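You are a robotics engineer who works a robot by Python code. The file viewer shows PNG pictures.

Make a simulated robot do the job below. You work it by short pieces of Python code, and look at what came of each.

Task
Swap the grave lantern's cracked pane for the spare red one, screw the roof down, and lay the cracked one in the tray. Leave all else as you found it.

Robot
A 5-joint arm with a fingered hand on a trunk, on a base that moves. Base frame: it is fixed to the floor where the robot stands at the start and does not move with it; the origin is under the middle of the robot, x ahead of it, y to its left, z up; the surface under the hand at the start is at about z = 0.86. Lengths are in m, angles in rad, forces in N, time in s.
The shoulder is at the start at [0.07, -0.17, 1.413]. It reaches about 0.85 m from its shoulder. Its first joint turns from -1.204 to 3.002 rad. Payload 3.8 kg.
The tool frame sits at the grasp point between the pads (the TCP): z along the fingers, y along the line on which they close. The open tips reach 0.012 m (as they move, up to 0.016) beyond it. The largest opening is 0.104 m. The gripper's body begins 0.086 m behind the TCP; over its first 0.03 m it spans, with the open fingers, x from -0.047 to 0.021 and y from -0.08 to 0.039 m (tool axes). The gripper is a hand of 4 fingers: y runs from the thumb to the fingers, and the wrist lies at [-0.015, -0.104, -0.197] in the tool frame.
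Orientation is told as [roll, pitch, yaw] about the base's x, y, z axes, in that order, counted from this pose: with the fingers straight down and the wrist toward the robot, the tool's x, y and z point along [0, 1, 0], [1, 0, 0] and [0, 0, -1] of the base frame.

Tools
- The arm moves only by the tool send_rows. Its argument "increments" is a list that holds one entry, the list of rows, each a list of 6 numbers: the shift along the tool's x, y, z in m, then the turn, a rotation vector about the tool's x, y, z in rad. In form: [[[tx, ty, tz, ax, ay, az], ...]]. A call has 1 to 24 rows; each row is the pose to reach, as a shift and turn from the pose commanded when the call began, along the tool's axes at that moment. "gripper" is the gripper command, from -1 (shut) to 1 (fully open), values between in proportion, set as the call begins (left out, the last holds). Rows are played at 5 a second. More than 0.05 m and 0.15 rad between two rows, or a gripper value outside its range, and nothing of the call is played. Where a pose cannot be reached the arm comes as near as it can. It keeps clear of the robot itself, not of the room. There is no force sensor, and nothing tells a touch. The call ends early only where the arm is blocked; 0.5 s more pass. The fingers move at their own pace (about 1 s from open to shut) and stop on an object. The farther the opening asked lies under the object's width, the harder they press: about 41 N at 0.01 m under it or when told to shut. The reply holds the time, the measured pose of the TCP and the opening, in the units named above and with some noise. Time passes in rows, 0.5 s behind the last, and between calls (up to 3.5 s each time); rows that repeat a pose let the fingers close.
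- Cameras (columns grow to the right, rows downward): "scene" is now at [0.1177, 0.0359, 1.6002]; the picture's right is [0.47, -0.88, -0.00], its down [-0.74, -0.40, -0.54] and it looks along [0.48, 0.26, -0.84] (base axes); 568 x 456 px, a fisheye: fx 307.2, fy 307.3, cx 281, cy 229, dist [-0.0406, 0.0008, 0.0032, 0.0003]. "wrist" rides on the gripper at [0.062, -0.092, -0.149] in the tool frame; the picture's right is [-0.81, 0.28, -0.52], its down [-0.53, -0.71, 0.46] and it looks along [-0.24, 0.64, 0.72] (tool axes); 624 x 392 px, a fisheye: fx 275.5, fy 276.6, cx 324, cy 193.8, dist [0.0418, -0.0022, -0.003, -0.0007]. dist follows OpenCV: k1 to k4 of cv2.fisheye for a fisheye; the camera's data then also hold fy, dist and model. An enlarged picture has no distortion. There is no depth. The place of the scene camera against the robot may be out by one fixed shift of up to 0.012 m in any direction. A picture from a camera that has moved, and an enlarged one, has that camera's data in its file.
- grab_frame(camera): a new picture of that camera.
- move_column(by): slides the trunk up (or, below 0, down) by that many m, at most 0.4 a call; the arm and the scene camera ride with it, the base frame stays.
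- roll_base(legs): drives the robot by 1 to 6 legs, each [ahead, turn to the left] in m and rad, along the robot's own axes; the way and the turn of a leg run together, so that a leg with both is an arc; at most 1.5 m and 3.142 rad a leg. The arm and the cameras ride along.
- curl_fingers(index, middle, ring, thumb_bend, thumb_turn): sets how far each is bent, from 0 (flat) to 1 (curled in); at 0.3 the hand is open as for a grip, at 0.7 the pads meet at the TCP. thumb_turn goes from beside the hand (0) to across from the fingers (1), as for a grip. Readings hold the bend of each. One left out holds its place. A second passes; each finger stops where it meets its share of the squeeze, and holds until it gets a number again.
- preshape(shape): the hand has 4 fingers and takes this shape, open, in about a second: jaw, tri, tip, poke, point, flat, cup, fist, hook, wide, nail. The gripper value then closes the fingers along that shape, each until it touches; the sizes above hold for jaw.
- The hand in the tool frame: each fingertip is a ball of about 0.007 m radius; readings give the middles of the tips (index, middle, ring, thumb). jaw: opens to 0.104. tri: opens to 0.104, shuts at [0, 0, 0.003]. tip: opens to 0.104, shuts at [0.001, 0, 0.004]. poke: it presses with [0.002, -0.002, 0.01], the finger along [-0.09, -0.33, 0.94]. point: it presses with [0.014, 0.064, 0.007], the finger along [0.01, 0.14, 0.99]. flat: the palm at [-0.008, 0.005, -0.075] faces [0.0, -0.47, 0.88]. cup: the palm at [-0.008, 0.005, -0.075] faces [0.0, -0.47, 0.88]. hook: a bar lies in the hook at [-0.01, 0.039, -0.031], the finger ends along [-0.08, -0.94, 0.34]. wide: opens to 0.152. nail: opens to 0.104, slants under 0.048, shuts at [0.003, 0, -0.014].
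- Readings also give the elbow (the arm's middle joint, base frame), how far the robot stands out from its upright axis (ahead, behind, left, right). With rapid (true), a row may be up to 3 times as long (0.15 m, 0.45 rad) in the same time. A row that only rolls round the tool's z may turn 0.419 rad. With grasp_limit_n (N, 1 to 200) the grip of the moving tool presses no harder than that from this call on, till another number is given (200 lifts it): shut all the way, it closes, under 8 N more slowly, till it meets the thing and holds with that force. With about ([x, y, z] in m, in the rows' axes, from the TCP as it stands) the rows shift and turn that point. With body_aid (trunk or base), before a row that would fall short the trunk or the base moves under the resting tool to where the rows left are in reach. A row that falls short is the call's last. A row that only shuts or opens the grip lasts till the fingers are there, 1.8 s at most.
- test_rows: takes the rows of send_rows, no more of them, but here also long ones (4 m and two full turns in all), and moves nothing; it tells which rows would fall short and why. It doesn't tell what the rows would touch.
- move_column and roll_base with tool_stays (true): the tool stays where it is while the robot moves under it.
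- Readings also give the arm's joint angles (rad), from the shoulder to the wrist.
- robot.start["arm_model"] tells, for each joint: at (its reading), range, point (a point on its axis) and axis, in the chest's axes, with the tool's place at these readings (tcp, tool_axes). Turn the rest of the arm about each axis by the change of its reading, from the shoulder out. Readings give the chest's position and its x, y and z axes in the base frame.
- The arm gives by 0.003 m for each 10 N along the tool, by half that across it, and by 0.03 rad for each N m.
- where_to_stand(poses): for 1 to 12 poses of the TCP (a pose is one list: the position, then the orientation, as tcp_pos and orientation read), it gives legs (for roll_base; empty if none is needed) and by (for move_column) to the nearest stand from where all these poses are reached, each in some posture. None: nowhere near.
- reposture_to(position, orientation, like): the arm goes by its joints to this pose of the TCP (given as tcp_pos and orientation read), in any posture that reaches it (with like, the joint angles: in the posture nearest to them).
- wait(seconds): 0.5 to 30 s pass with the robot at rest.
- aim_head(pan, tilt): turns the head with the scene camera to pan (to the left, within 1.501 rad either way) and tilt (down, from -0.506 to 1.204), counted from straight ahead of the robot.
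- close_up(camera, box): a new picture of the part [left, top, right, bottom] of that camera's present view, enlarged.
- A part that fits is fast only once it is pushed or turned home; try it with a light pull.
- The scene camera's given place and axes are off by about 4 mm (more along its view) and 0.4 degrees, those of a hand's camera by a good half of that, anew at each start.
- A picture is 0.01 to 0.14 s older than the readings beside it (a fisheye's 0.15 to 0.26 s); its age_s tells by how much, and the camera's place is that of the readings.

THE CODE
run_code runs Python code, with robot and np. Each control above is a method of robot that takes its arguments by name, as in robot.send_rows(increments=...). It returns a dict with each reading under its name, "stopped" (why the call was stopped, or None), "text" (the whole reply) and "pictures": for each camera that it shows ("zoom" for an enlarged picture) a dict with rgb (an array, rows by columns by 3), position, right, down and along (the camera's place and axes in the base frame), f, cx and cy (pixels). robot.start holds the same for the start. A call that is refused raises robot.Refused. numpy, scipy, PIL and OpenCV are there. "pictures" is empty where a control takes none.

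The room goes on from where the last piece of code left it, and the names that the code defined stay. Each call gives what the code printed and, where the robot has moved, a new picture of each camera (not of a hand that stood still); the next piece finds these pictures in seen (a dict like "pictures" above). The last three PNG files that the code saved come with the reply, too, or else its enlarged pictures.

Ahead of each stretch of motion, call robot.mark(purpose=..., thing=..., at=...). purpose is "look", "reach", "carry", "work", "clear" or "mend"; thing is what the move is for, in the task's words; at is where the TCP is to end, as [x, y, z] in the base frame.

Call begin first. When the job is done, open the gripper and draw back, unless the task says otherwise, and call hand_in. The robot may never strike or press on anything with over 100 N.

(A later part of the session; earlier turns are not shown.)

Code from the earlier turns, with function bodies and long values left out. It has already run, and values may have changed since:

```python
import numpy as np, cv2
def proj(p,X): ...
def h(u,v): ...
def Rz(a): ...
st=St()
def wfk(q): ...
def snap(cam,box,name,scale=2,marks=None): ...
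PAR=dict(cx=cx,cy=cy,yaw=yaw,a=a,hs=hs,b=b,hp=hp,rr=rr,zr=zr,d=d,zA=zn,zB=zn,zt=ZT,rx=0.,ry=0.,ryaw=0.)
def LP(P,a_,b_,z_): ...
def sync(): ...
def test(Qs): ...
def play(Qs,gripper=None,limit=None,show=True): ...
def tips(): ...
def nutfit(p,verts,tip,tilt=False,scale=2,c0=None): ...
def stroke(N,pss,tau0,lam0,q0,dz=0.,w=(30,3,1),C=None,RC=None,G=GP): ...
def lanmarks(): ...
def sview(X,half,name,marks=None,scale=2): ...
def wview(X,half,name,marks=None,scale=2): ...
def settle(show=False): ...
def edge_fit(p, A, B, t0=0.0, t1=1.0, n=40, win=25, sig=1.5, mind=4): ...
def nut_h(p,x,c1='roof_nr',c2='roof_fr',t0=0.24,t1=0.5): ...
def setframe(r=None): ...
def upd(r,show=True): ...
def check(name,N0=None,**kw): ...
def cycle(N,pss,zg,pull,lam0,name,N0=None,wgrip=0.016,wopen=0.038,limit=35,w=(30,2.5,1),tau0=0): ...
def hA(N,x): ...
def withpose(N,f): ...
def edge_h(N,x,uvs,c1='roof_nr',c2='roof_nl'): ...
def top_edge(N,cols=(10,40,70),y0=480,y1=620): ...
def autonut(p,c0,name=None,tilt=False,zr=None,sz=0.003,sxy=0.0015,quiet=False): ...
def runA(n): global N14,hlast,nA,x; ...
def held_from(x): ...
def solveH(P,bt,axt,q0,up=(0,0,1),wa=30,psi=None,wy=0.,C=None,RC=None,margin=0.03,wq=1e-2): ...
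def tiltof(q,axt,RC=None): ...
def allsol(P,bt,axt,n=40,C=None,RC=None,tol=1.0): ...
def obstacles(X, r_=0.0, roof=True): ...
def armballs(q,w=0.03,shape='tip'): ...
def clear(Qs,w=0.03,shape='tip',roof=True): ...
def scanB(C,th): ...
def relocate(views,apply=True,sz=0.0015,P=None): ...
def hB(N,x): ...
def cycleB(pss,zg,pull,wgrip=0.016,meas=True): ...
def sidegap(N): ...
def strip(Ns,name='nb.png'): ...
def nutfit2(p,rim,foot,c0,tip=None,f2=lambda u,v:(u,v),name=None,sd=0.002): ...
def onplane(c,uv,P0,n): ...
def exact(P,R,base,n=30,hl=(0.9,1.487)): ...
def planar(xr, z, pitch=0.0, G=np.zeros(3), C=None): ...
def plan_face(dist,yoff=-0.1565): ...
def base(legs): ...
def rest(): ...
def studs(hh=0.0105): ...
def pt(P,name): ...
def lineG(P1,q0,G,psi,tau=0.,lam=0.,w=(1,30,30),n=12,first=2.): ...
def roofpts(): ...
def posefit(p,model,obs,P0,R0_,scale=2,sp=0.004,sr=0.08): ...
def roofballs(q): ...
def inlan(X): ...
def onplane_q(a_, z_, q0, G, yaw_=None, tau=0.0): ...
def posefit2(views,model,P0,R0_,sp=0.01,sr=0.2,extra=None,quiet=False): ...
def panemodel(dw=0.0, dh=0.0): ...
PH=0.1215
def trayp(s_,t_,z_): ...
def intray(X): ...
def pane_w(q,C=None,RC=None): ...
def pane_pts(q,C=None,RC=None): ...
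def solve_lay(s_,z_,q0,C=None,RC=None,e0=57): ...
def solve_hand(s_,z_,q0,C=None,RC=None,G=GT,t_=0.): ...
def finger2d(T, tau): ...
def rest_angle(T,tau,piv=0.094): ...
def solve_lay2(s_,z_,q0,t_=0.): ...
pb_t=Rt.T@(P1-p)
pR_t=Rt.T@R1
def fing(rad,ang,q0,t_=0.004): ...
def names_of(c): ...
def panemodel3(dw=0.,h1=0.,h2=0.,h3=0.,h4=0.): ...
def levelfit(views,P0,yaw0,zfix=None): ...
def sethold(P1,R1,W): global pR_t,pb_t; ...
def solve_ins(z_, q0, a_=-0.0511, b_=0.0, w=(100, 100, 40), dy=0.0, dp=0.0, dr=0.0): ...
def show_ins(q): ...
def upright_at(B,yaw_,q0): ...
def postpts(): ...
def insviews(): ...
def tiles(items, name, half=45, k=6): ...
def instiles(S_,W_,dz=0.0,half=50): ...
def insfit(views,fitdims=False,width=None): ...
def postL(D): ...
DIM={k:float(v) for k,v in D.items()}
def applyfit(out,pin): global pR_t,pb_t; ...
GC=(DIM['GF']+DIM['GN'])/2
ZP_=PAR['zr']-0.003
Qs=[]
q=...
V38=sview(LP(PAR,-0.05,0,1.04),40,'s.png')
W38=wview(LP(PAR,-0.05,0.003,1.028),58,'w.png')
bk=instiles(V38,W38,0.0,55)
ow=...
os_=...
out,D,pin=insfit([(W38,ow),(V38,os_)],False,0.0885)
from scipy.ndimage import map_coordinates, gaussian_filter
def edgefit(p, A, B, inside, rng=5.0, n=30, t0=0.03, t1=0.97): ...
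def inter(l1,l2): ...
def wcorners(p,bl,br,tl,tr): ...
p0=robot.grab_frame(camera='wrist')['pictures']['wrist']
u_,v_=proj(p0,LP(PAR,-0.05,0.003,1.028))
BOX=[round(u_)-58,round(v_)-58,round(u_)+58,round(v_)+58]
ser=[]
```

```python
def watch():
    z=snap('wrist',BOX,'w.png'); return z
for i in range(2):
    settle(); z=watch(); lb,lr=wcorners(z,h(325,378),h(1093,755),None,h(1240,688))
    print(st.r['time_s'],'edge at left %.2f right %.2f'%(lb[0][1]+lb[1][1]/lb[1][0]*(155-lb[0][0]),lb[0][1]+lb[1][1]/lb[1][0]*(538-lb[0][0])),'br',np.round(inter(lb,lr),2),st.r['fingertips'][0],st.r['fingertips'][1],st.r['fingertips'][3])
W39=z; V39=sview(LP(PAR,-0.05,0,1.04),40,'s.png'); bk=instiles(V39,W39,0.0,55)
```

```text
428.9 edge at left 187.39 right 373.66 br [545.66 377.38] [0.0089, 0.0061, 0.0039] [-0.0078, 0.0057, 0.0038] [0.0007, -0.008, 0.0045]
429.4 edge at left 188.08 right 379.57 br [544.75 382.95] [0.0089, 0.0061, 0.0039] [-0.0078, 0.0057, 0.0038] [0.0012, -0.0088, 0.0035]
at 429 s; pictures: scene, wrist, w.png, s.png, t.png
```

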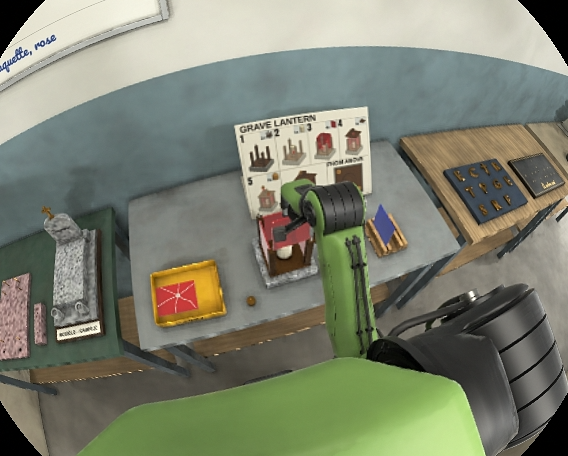

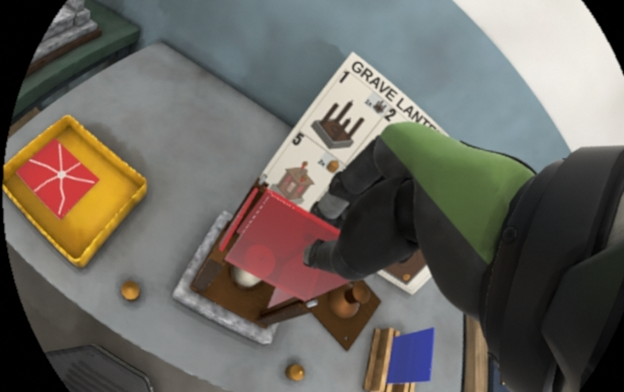

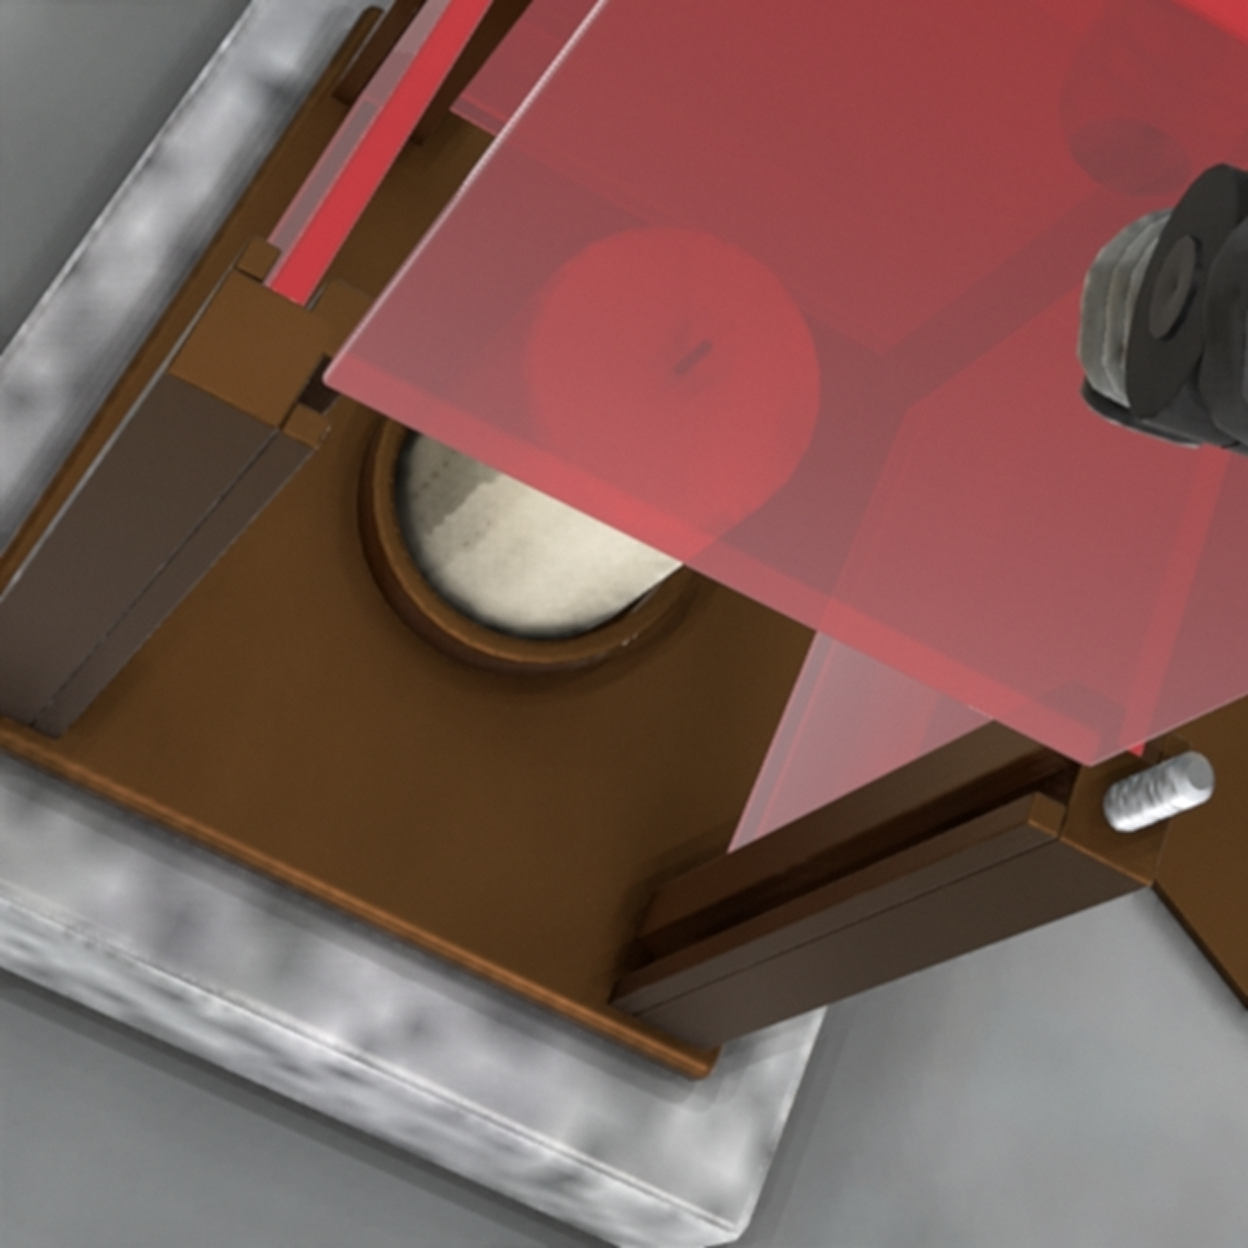

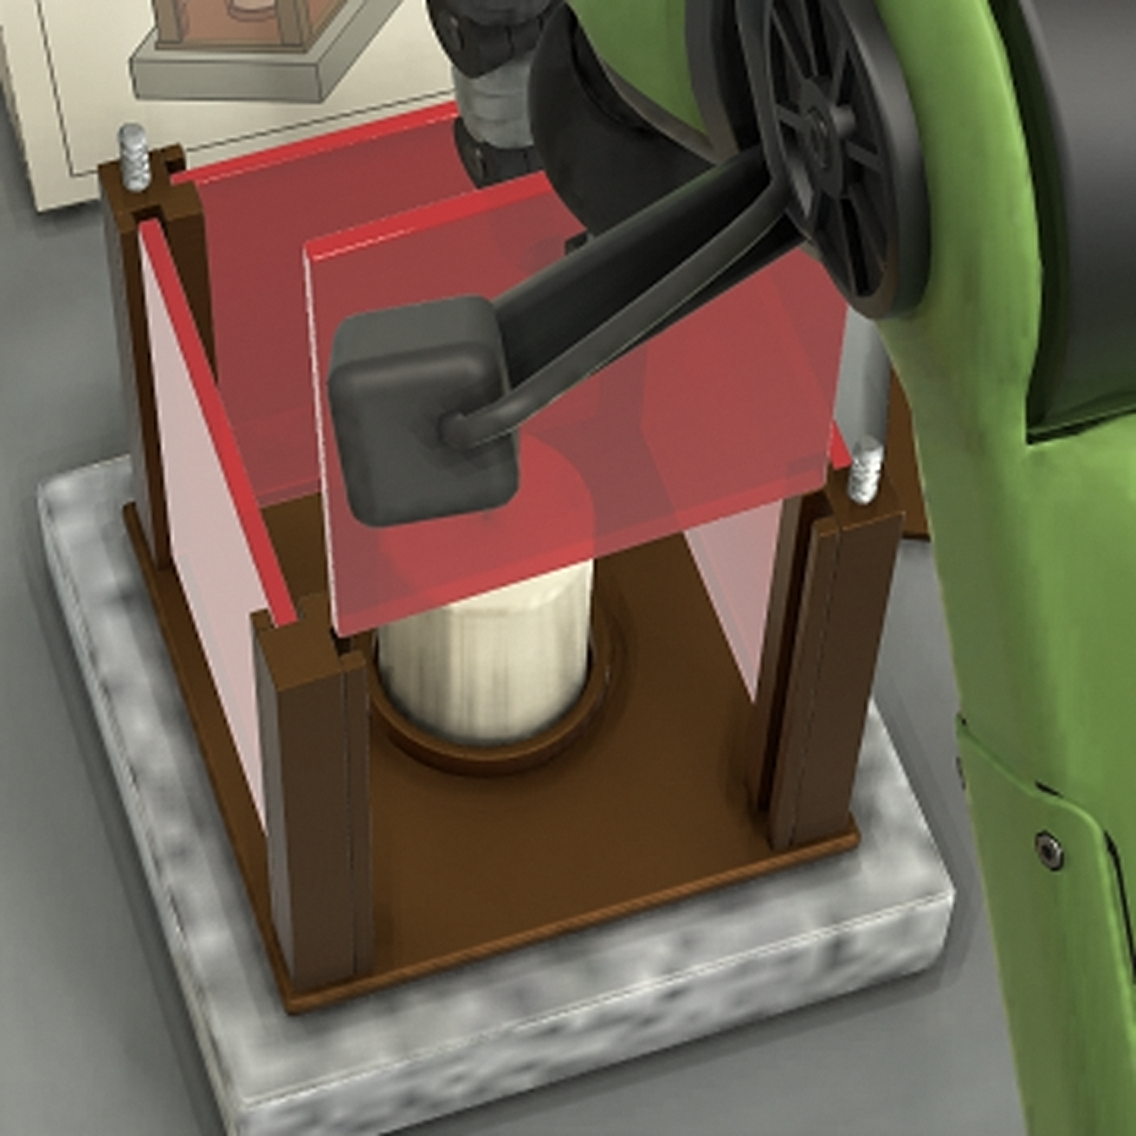

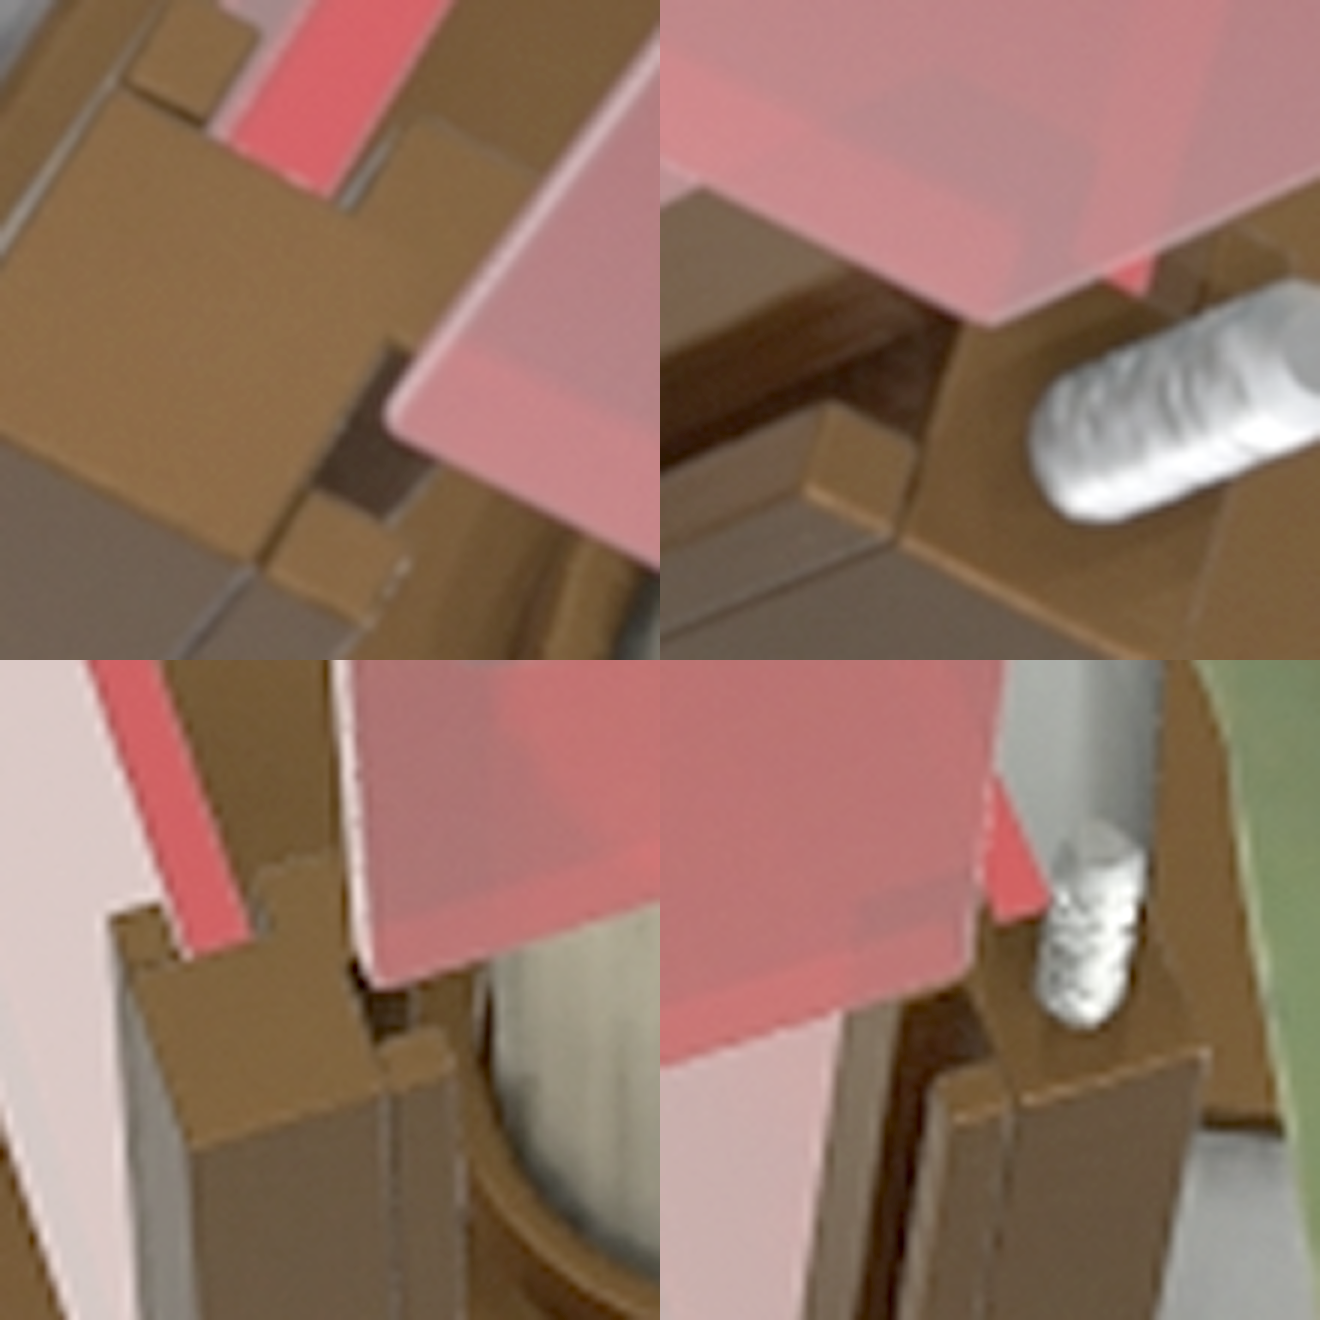

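```python
ow={k:bk(*v) for k,v in dict(Lgn=(313,481),Lgf=(392,341),Llipo=(367,622),Lseam=(258,566),bl=(380,426),Rgn=(919,451),Rlipi=(832,401),Rlipo=(802,491),Rseam=(899,541),br=(993,328)).items()}
ow.update(Lout=(169,370),Rout=(1151,884),Lfoot=(60,737,.8),Rfoot=(609,1001,.8),sA=(1196,774,.8))
os_={k:bk(*v) for k,v in dict(Lgn=(377,1043),Lgf=(350,963),Llipi=(440,1029),Llipo=(457,1075),Lseam=(391,1090),Lout=(194,1149),bl=(375,992),Rgn=(998,1060),Rlipi=(935,1078),Rlipo=(952,1125),Rseam=(1014,1105),Rout=(1205,1051),br=(971,972),sA=(1106,843,.7)).items()}
os_.update(sB=(132,131,.8),Lfoot=(373,972,.8),Rfoot=(773,848,.8))
out,D,pin=insfit([(W39,ow),(V39,os_)],False,0.0885)
def edgefit2(p,A,B,inside,rng=5.,n=30,t0=0.03,t1=0.97,chan='red'):
    im=np.asarray(p['rgb']).astype(float); ch=gaussian_filter({'red':im[...,0]+im[...,2]-2*im[...,1],'blue':im[...,2],'r':im[...,0]}[chan],0.7)
    A=np.array(A,float);B=np.array(B,float); d=(B-A)/np.linalg.norm(B-A); nrm=np.array([-d[1],d[0]])*inside; s_=np.arange(-rng,rng+.01,.25); pts=[]
    for t in np.linspace(t0,t1,n):
        c=A+(B-A)*t; v=np.mean([map_coordinates(ch,[(c+k*d)[1]+s_*nrm[1],(c+k*d)[0]+s_*nrm[0]],order=1) for k in (-1,0,1)],0); g=np.gradient(v); i=g.argmax(); w=np.clip(g[max(0,i-5):i+6],0,None)**2
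        pts.append(c+nrm*(w@s_[max(0,i-5):i+6])/max(w.sum(),1e-9))
    pts=np.array(pts); x=(pts-A)@d; y=(pts-A)@nrm; k=np.abs(y-np.median(y))<4
    for _ in range(5):
        co=np.polyfit(x[k],y[k],1); r_=y-np.polyval(co,x); k=np.abs(r_)<max(0.3,2*r_[k].std())
    return A+nrm*co[1],d+nrm*co[0]
def to2(c): return (c[0]*2+.5,c[1]*2+.5)
def wauto(z,bl,br):
    bl=np.array(h(*bl)); br=np.array(h(*br))
    lb=edgefit2(z,bl,br,-1,12); lr=edgefit2(z,br,br+[72,-33],-1,10,12,0.15,0.95); ll=edgefit2(z,bl+[6,-12],bl+[140,-190],1,12,20,0.05,0.9,'blue')
    return inter(lb,lr),lb,ll
br_,lb,ll=wauto(W39,ow['bl'],ow['br']); print(to2(br_),ow['br'],to2(inter(lb,ll)),ow['bl'])
def sauto(z,bl,br):
    bl=np.array(h(*bl)); br=np.array(h(*br))
    lb=edgefit2(z,bl,br,-1,8); lr=edgefit2(z,br,br+[10,-82],-1,6,16,0.45,0.95); ll=edgefit2(z,bl+[-3,-6],bl+[-10,-100],1,5,16,0.05,0.6,'blue')
    return inter(lb,lr),lb,ll
br_,lb,ll=sauto(V39,os_['bl'],os_['br']); print(to2(br_),os_['br'],to2(inter(lb,ll)),os_['bl'])
```

```text
res [-1.6  0.7  1.7 -0.2  0.1  0.6  0.4  0.2 -0.7 -1.   1.7 -0.  -0.2  0.9  0.6 -0.6 -1.9 -1.5  1.1 -0.9 -0.1  0.2 -2.2  1.4 -0.1 -0.   0.1  0.2  2.   0.2 -1.
  1.  -1.6  1.1 -0.2 -1.1 -0.4 -1.   0.1  0.7 -0.1 -0.5  1.8  0.5 -0.3 -0.4  0.1 -0.5  1.1 -1.7  1.3 -0.7  0.  -0.6  0.1  2.4 -1.6  1.   0.3  0.5  0.6 -1.7
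 -1.2  1.7]
{'PO': 56.57, 'GF': -48.06, 'GN': -53.46, 'GB': 44.93, 'LI': 41.09, 'SH': 16.4, 'FH': -124.38} cams [[-2.8 -1.6 -2.5 -3.3 -1.2 -3.7]
 [-0.2 -0.2 -2.3  0.8  1.1 -0.9]]
corner mid-plane vs groove centre: L depth 0.03 gap 0.68 height 3.62 | R depth 1.92 gap 0.82 height 4.73 sd [0.48 0.11 1.1  0.23 0.19 0.5 ] width 0.08838859964926778
pinch in lantern [-51.3   0.1  99.6]
(np.float64(1089.5847930067118), np.float64(766.2832755121059)) (1090.6666666666667, 767.0) (np.float64(317.47668186170597), np.float64(380.17130223530756)) (320.3333333333333, 381.66666666666663)
(np.float64(823.3880993038067), np.float64(485.7440120081055)) (825.3333333333334, 485.6666666666667) (np.float64(332.93249983960897), np.float64(639.7529178538279)) (338.6666666666667, 638.3333333333334)
at 429 s; pictures: none, as the robot has not moved
```

```python
SBOX=None
p0=robot.grab_frame(camera='scene')['pictures']['scene']; u_,v_=proj(p0,LP(PAR,-0.05,0,1.04)); SBOX=[u_-40,v_-40,u_+40,v_+40]
def sshot(): z=snap('scene',SBOX,'s.png'); z['th']=st.th; return z
def track(ref,new,uv,half=16,srch=30):
    a=np.asarray(ref['rgb']).astype(np.float32); b=np.asarray(new['rgb']).astype(np.float32); x,y=[int(round(v)) for v in h(*uv[:2])]
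    H_,W_=a.shape[:2]; x=int(np.clip(x,half,W_-half-1)); y=int(np.clip(y,half,H_-half-1)); x0=max(0,x-half-srch); y0=max(0,y-half-srch)
    m=cv2.matchTemplate(b[y0:y+half+srch,x0:x+half+srch],a[y-half:y+half,x-half:x+half],cv2.TM_CCOEFF_NORMED); j,i=np.unravel_index(m.argmax(),m.shape)
    def sub(l,c,r): return 0.5*(l-r)/(l-2*c+r)
    dx=sub(*m[j,i-1:i+2]) if 0<i<m.shape[1]-1 else 0; dy=sub(*m[j-1:j+2,i]) if 0<j<m.shape[0]-1 else 0
    return np.array([x0+i+dx+half-x,y0+j+dy+half-y])*2,m.max()
def wpane(z):
    br_,lb,ll=wauto(z,ow['bl'],ow['br']); return np.array(to2(inter(lb,ll)))+[2.8,1.5],np.array(to2(br_))+[1.,.7]
def steady(nmax=8,tol=2.0):
    a=wpane(watch())
    for i in range(nmax):
        settle(); z=watch(); b=wpane(z); dd=max(np.abs(b[0]-a[0]).max(),np.abs(b[1]-a[1]).max()); print(st.r['time_s'],np.round(b[0],1),np.round(b[1],1),'change %.1f'%dd)
        if dd<tol: break
        a=b
    return z,b
W40,(wbl,wbr)=steady(); V40=sshot()
br_,lb,ll=sauto(V40,os_['bl'],os_['br']); sbl=np.array(to2(inter(lb,ll)))+[5.8,-1.5]; sbr=np.array(to2(br_))+[1.5,0]
print(track(W39,W40,(200,370)),track(W39,W40,(1150,860)),track(V39,V40,(275,680)),track(V39,V40,(880,520)))
out,D,pin=insfit([(W40,dict(ow,bl=tuple(wbl),br=tuple(wbr))),(V40,dict(os_,bl=tuple(sbl),br=tuple(sbr)))],False,0.0885)
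```

```text
429.9 [323.3 385.2] [1094.  775.] change 8.1
430.4 [323.2 385.3] [1094.1  775. ] change 0.1
(array([-0.0185,  0.0167]), np.float32(0.99305755)) (array([-0.0675, -0.2987]), np.float32(0.9967411)) (array([-0.055 , -0.0021]), np.float32(0.999735)) (array([ 0.0128, -0.0735]), np.float32(0.9995483))
res [-1.7  0.6  1.6 -0.4 -0.   0.4  0.3 -0.   0.1 -0.2  1.9 -0.2 -0.   0.7  0.7 -0.8 -1.7 -1.7  0.4  0.2 -0.3  0.  -2.   1.2 -0.2  0.   0.1  0.2  2.1  0.1 -0.8
  1.1 -1.4  1.2  0.1 -1.  -0.2 -0.9  0.4  0.7  0.1 -0.5  0.4  0.3 -0.1 -0.   0.3 -0.1  1.3 -1.3  1.5 -0.3  0.2 -0.2 -1.   0.3 -1.5  1.2  0.5  0.4  0.5 -1.8
 -1.3  1.7]
{'PO': 56.57, 'GF': -48.06, 'GN': -53.46, 'GB': 44.93, 'LI': 41.09, 'SH': 16.4, 'FH': -124.38} cams [[-2.8 -1.6 -2.4 -3.4 -1.  -3.6]
 [-0.2 -0.3 -2.4  1.   0.7 -1.2]]
corner mid-plane vs groove centre: L depth 0.25 gap 1.25 height 2.58 | R depth 1.42 gap 0.01 height 4.28 sd [0.49 0.11 1.11 0.23 0.19 0.5 ] width 0.08862100522616526
pinch in lantern [-51.3   0.1  99.5]
at 430 s; pictures: scene, wrist, w.png, s.png
```

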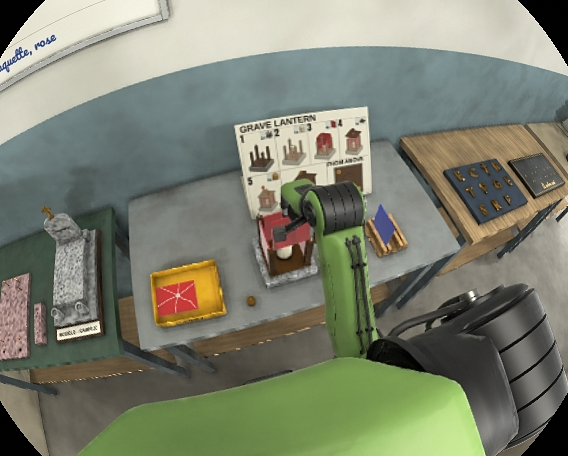

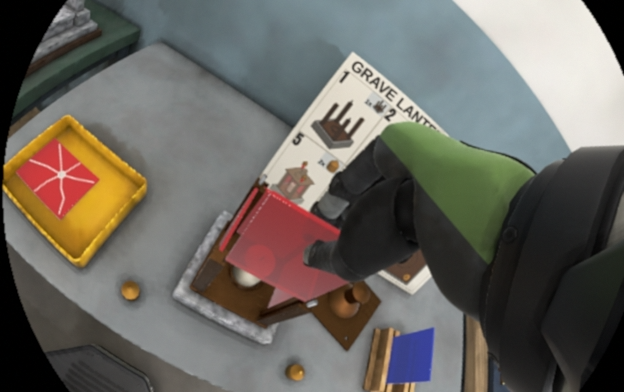

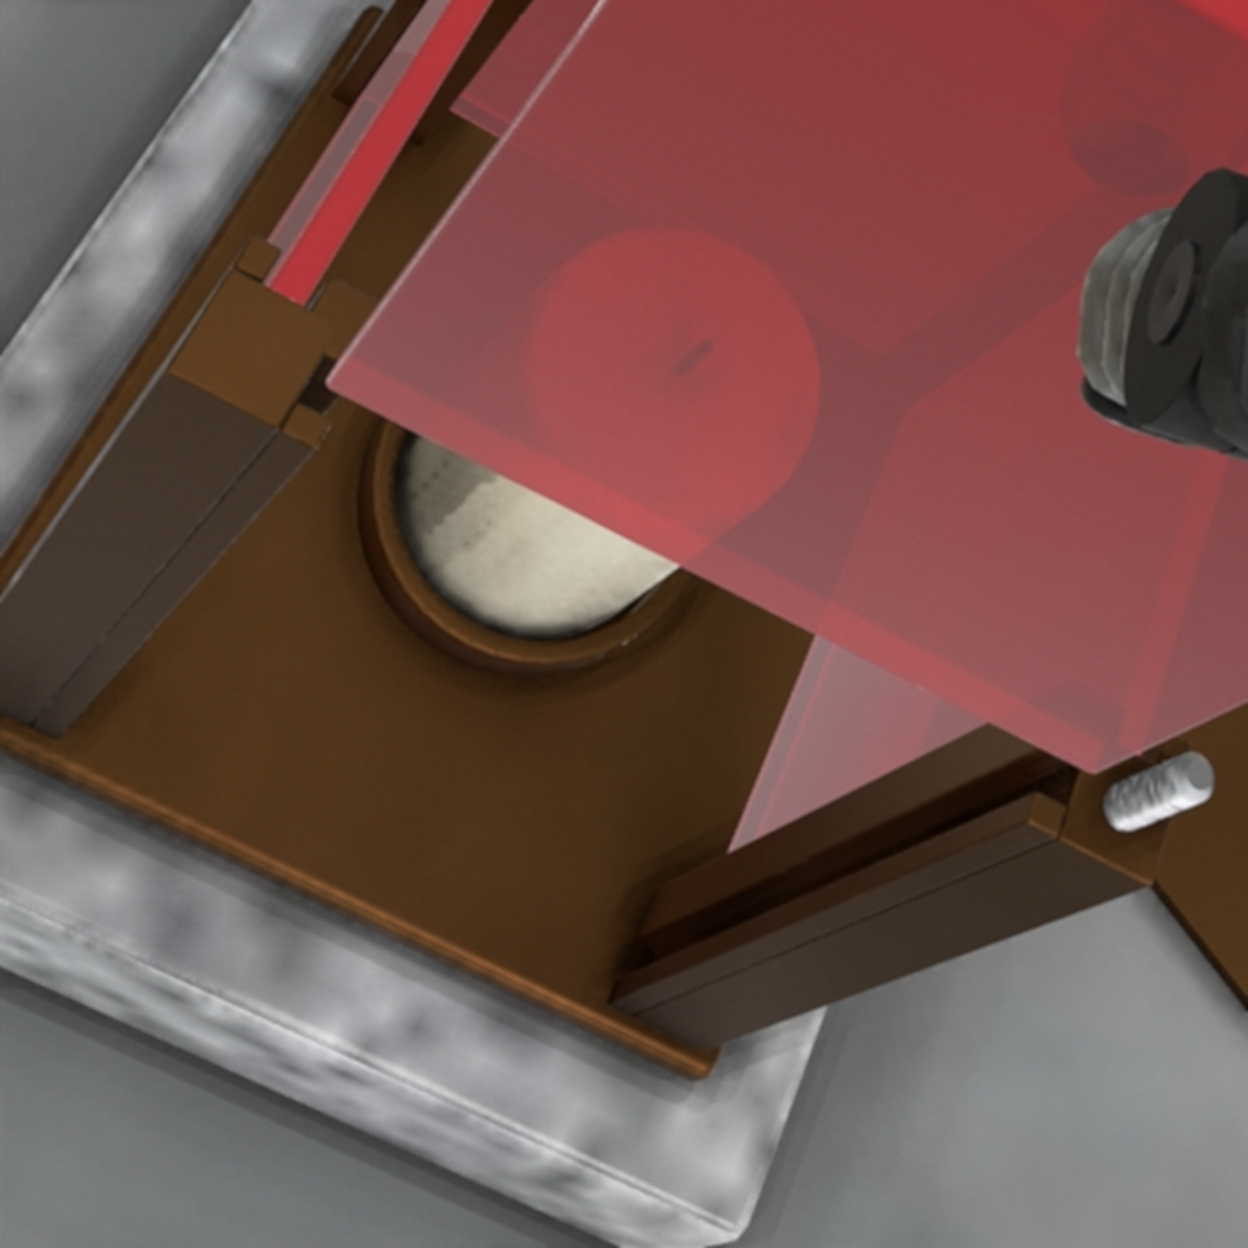

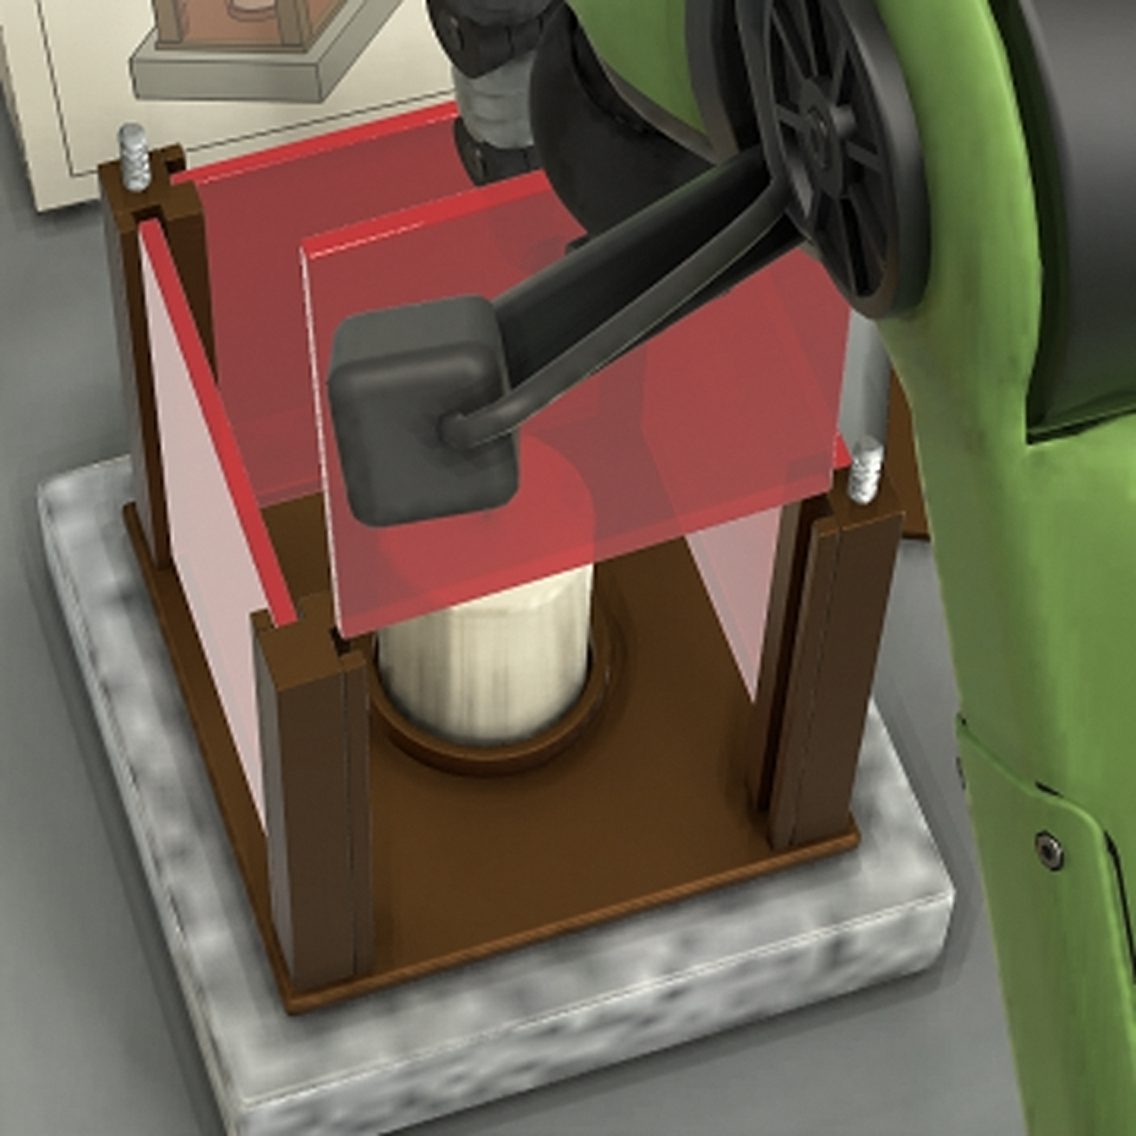

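```python
out[0]=out[0]+np.array([-0.00012,0,0.0003]); applyfit(out,pin)
hb=(out[0][2]+out[1][2])/2; Qs=[]; q=st.q
for dz in (-0.0004,-0.0012,-0.004,-0.0075):
    q=solve_ins(ZP_+hb+dz,q,a_=GC,w=(100,30,15)); Qs.append(q); print(show_ins(q))
robot.mark(purpose='carry',thing='spare red pane',at=[float(v) for v in LP(PAR,-0.0511,0,1.003)])
play(Qs); settle(True); print(st.r['fingertips'])
W41=watch(); V41=sshot(); bk=instiles(V41,W41,0.0,55)
```

```text
now q [ 0.055 -0.013  2.324 -1.67  -0.026] L [ -50.6   43.7 1031. ] R [ -49.3  -44.9 1032.4] ypr [ 0.85 -0.8   0.89]
q [ 0.065 -0.01   2.317 -1.687 -0.007] L [ -50.8   44.3 1031.1] R [ -50.8  -44.3 1031.6] ypr [-0.    0.    0.33]
q [ 0.063 -0.01   2.315 -1.683 -0.007] L [ -50.8   44.3 1030.3] R [ -50.8  -44.3 1030.8] ypr [-0.    0.    0.33]
q [ 0.057 -0.01   2.31  -1.672 -0.007] L [ -50.8   44.3 1027.5] R [ -50.8  -44.3 1028. ] ypr [-0.    0.    0.33]
q [ 0.05  -0.01   2.303 -1.658 -0.007] L [ -50.8   44.3 1023.9] R [ -50.8  -44.3 1024.5] ypr [-0.    0.    0.34]
t 432.2 None | tcp [0.5015 0.2027 1.1217] meas-cmd [0.8 0.4 1. ] [0.003 0.002 0.003] w 0.0 ptl [-15.   -2.7   0.5] flex [ 0.1 -0.8  1.6]
t 432.7 None | tcp [0.5009 0.2025 1.12  ] meas-cmd [ 0.2  0.2 -0.7] [ 0.002 -0.     0.003] w 0.0 ptl [-15.   -2.8   0.5] flex [ 0.1 -0.8  1.6]
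[[0.0089, 0.0061, 0.0039], [-0.0078, 0.0057, 0.0038], [-0.0251, -0.0038, -0.0653], [0.0012, -0.0088, 0.0035]]
at 433 s; pictures: scene, wrist, w.png, s.png, t.png
```

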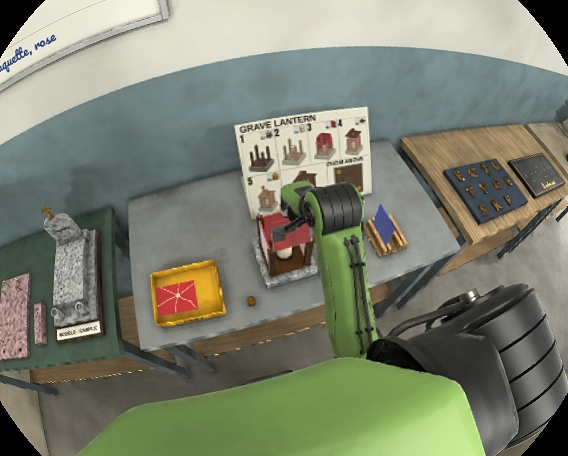

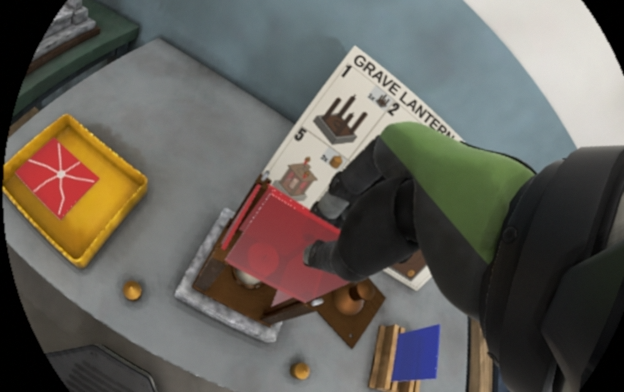

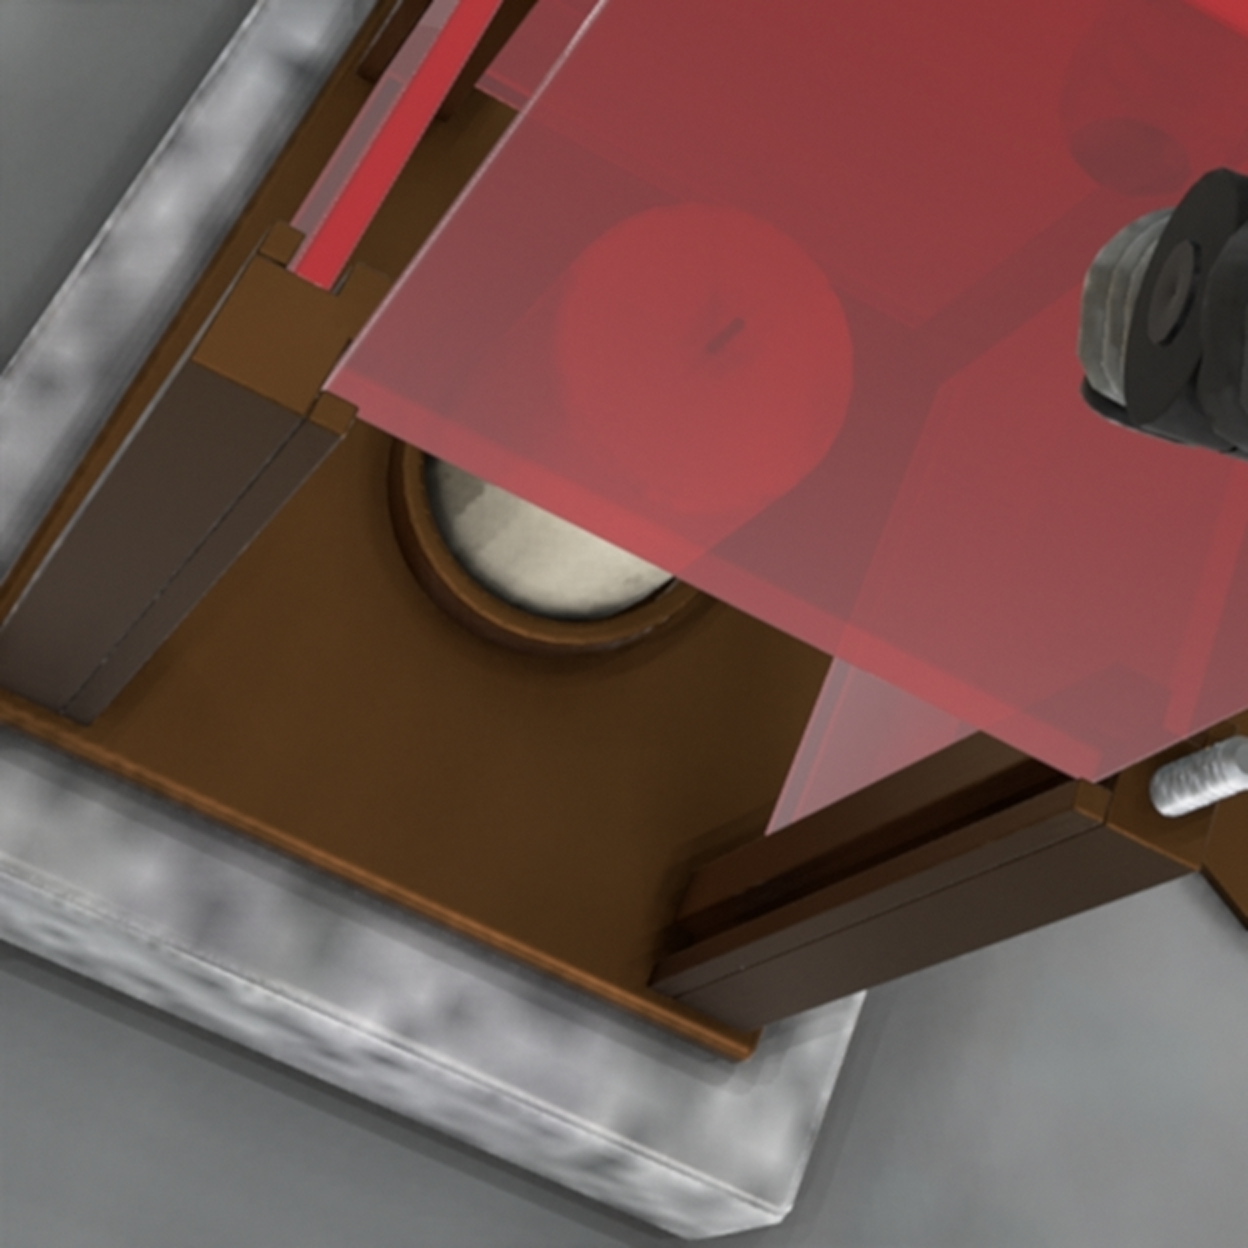

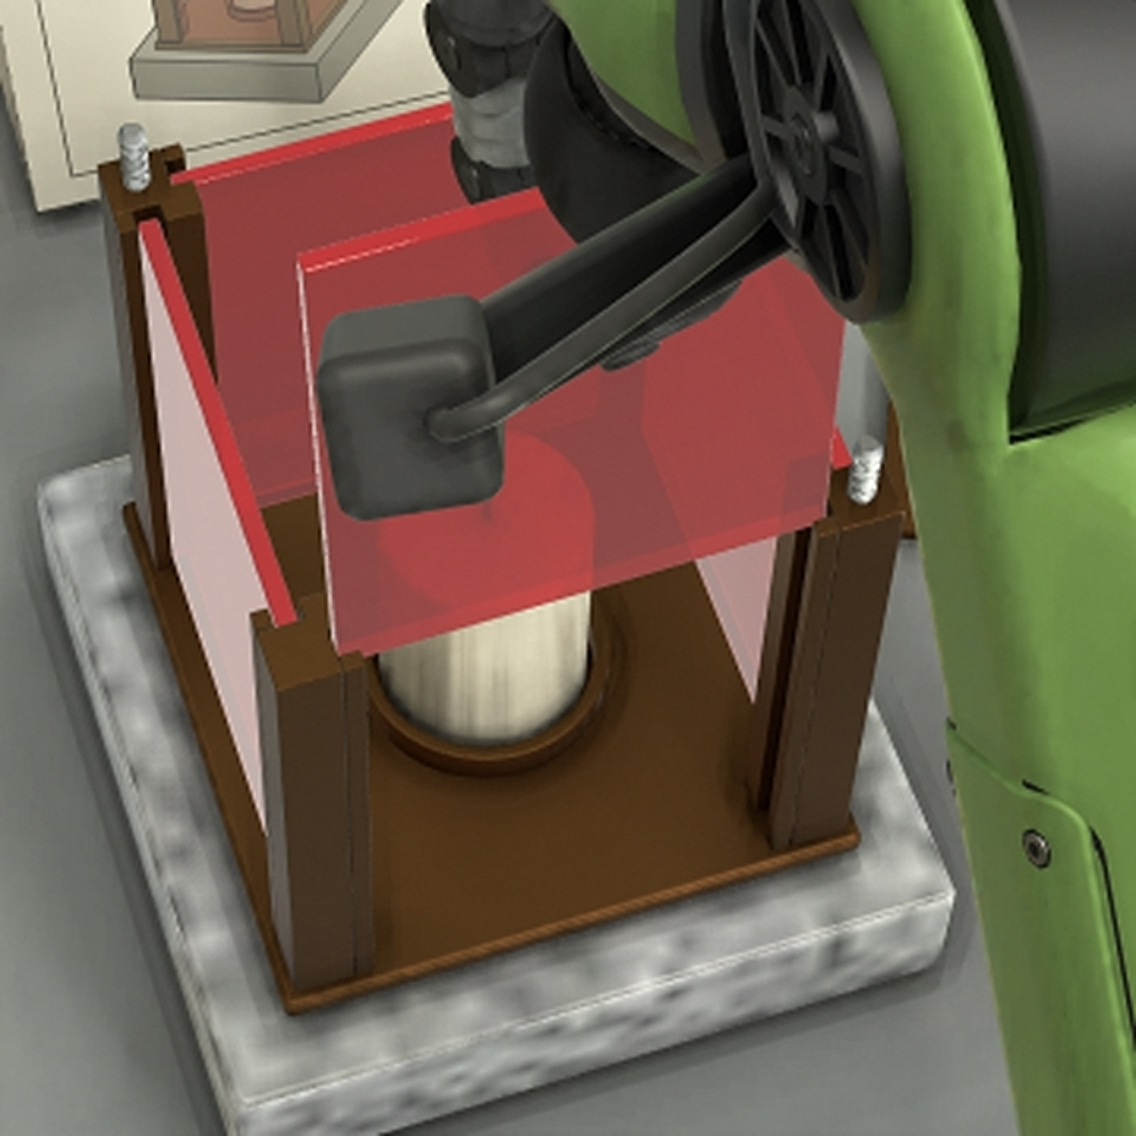

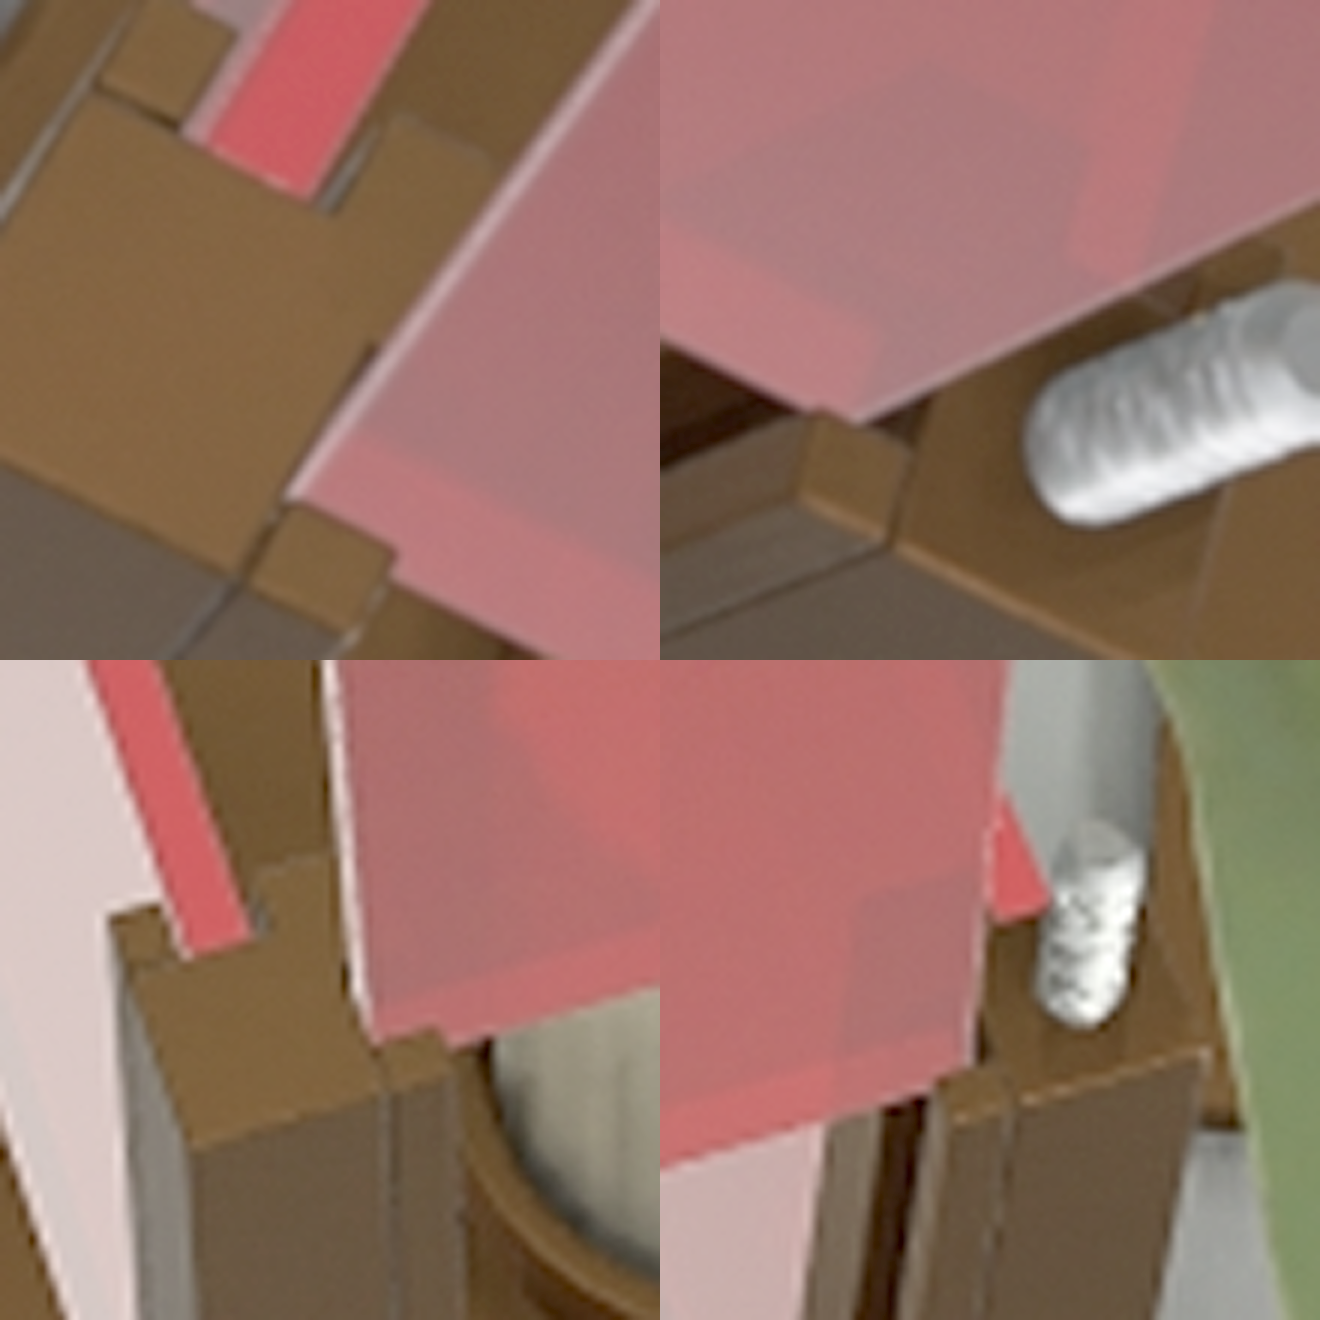

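```python
Qs=[]; q=st.q; h0=hb-0.0075
hs=[-0.007,-0.013,-0.022,-0.033,-0.045,-0.057,-0.069,-0.081,-0.093,-0.104,-0.112,-0.117,-0.120]
for z_ in hs:
    q=solve_ins(ZP_+z_,q,a_=GC,b_=-0.0007*min(1,-z_/0.05),w=(100,100,15)); Qs.append(q)
print(show_ins(Qs[3])); print(show_ins(Qs[-1])); print(test(Qs))
qe=solve_ins(ZP_-0.126,q,a_=GC,b_=-0.0007,w=(100,100,15)); X,r_=armballs(qe,0.031,'tri'); L=np.array([inlan(x) for x in X])
for nm,(a_,b_,hw,top) in dict(postL=(-.049,.049,.008,ZP_),postR=(-.049,-.049,.008,ZP_),stud=(-.0508,-.0508,.0025,ZP_+.0165)).items():
    dd=np.c_[np.abs(L[:,0]-a_)-hw,np.abs(L[:,1]-b_)-hw,L[:,2]-top]; print(nm,round((np.linalg.norm(np.maximum(dd,0),axis=1)-r_).min(),4))
play(Qs); settle(True); print(st.r['fingertips'])
V42=sview(LP(PAR,-0.05,0,0.97),40,'s.png'); W42=wview(LP(PAR,-0.05,0.0,0.97),110,'w.png')
```

```text
q [-0.007 -0.009  2.244 -1.541 -0.008] L [-50.8  43.8 994.8] R [-50.8 -44.8 995.5] ypr [-0.01  0.    0.42]
q [-0.113 -0.008  2.021 -1.213 -0.009] L [-50.8  43.6 907.7] R [-50.8 -45.  908.5] ypr [-0.01  0.    0.52]
every row is in reach
postL 0.038
postR 0.0085
stud 0.0188
t 435.5 None | tcp [0.4989 0.2018 1.005 ] meas-cmd [-1.7 -0.2  0.4] [0.001 0.001 0.003] w 0.0 ptl [-15.   -2.8   0.2] flex [-0.4 -2.3  1.3]
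t 436.0 None | tcp [0.4989 0.2017 1.005 ] meas-cmd [-1.7 -0.3  0.4] [0.001 0.001 0.003] w 0.0 ptl [-15.   -2.8   0.2] flex [-0.3 -2.2  1.3]
[[0.0098, 0.0064, 0.005], [-0.0078, 0.0057, 0.0038], [-0.0251, -0.0038, -0.0653], [0.0002, -0.0091, 0.003]]
at 436 s; pictures: scene, wrist, s.png, w.png
```

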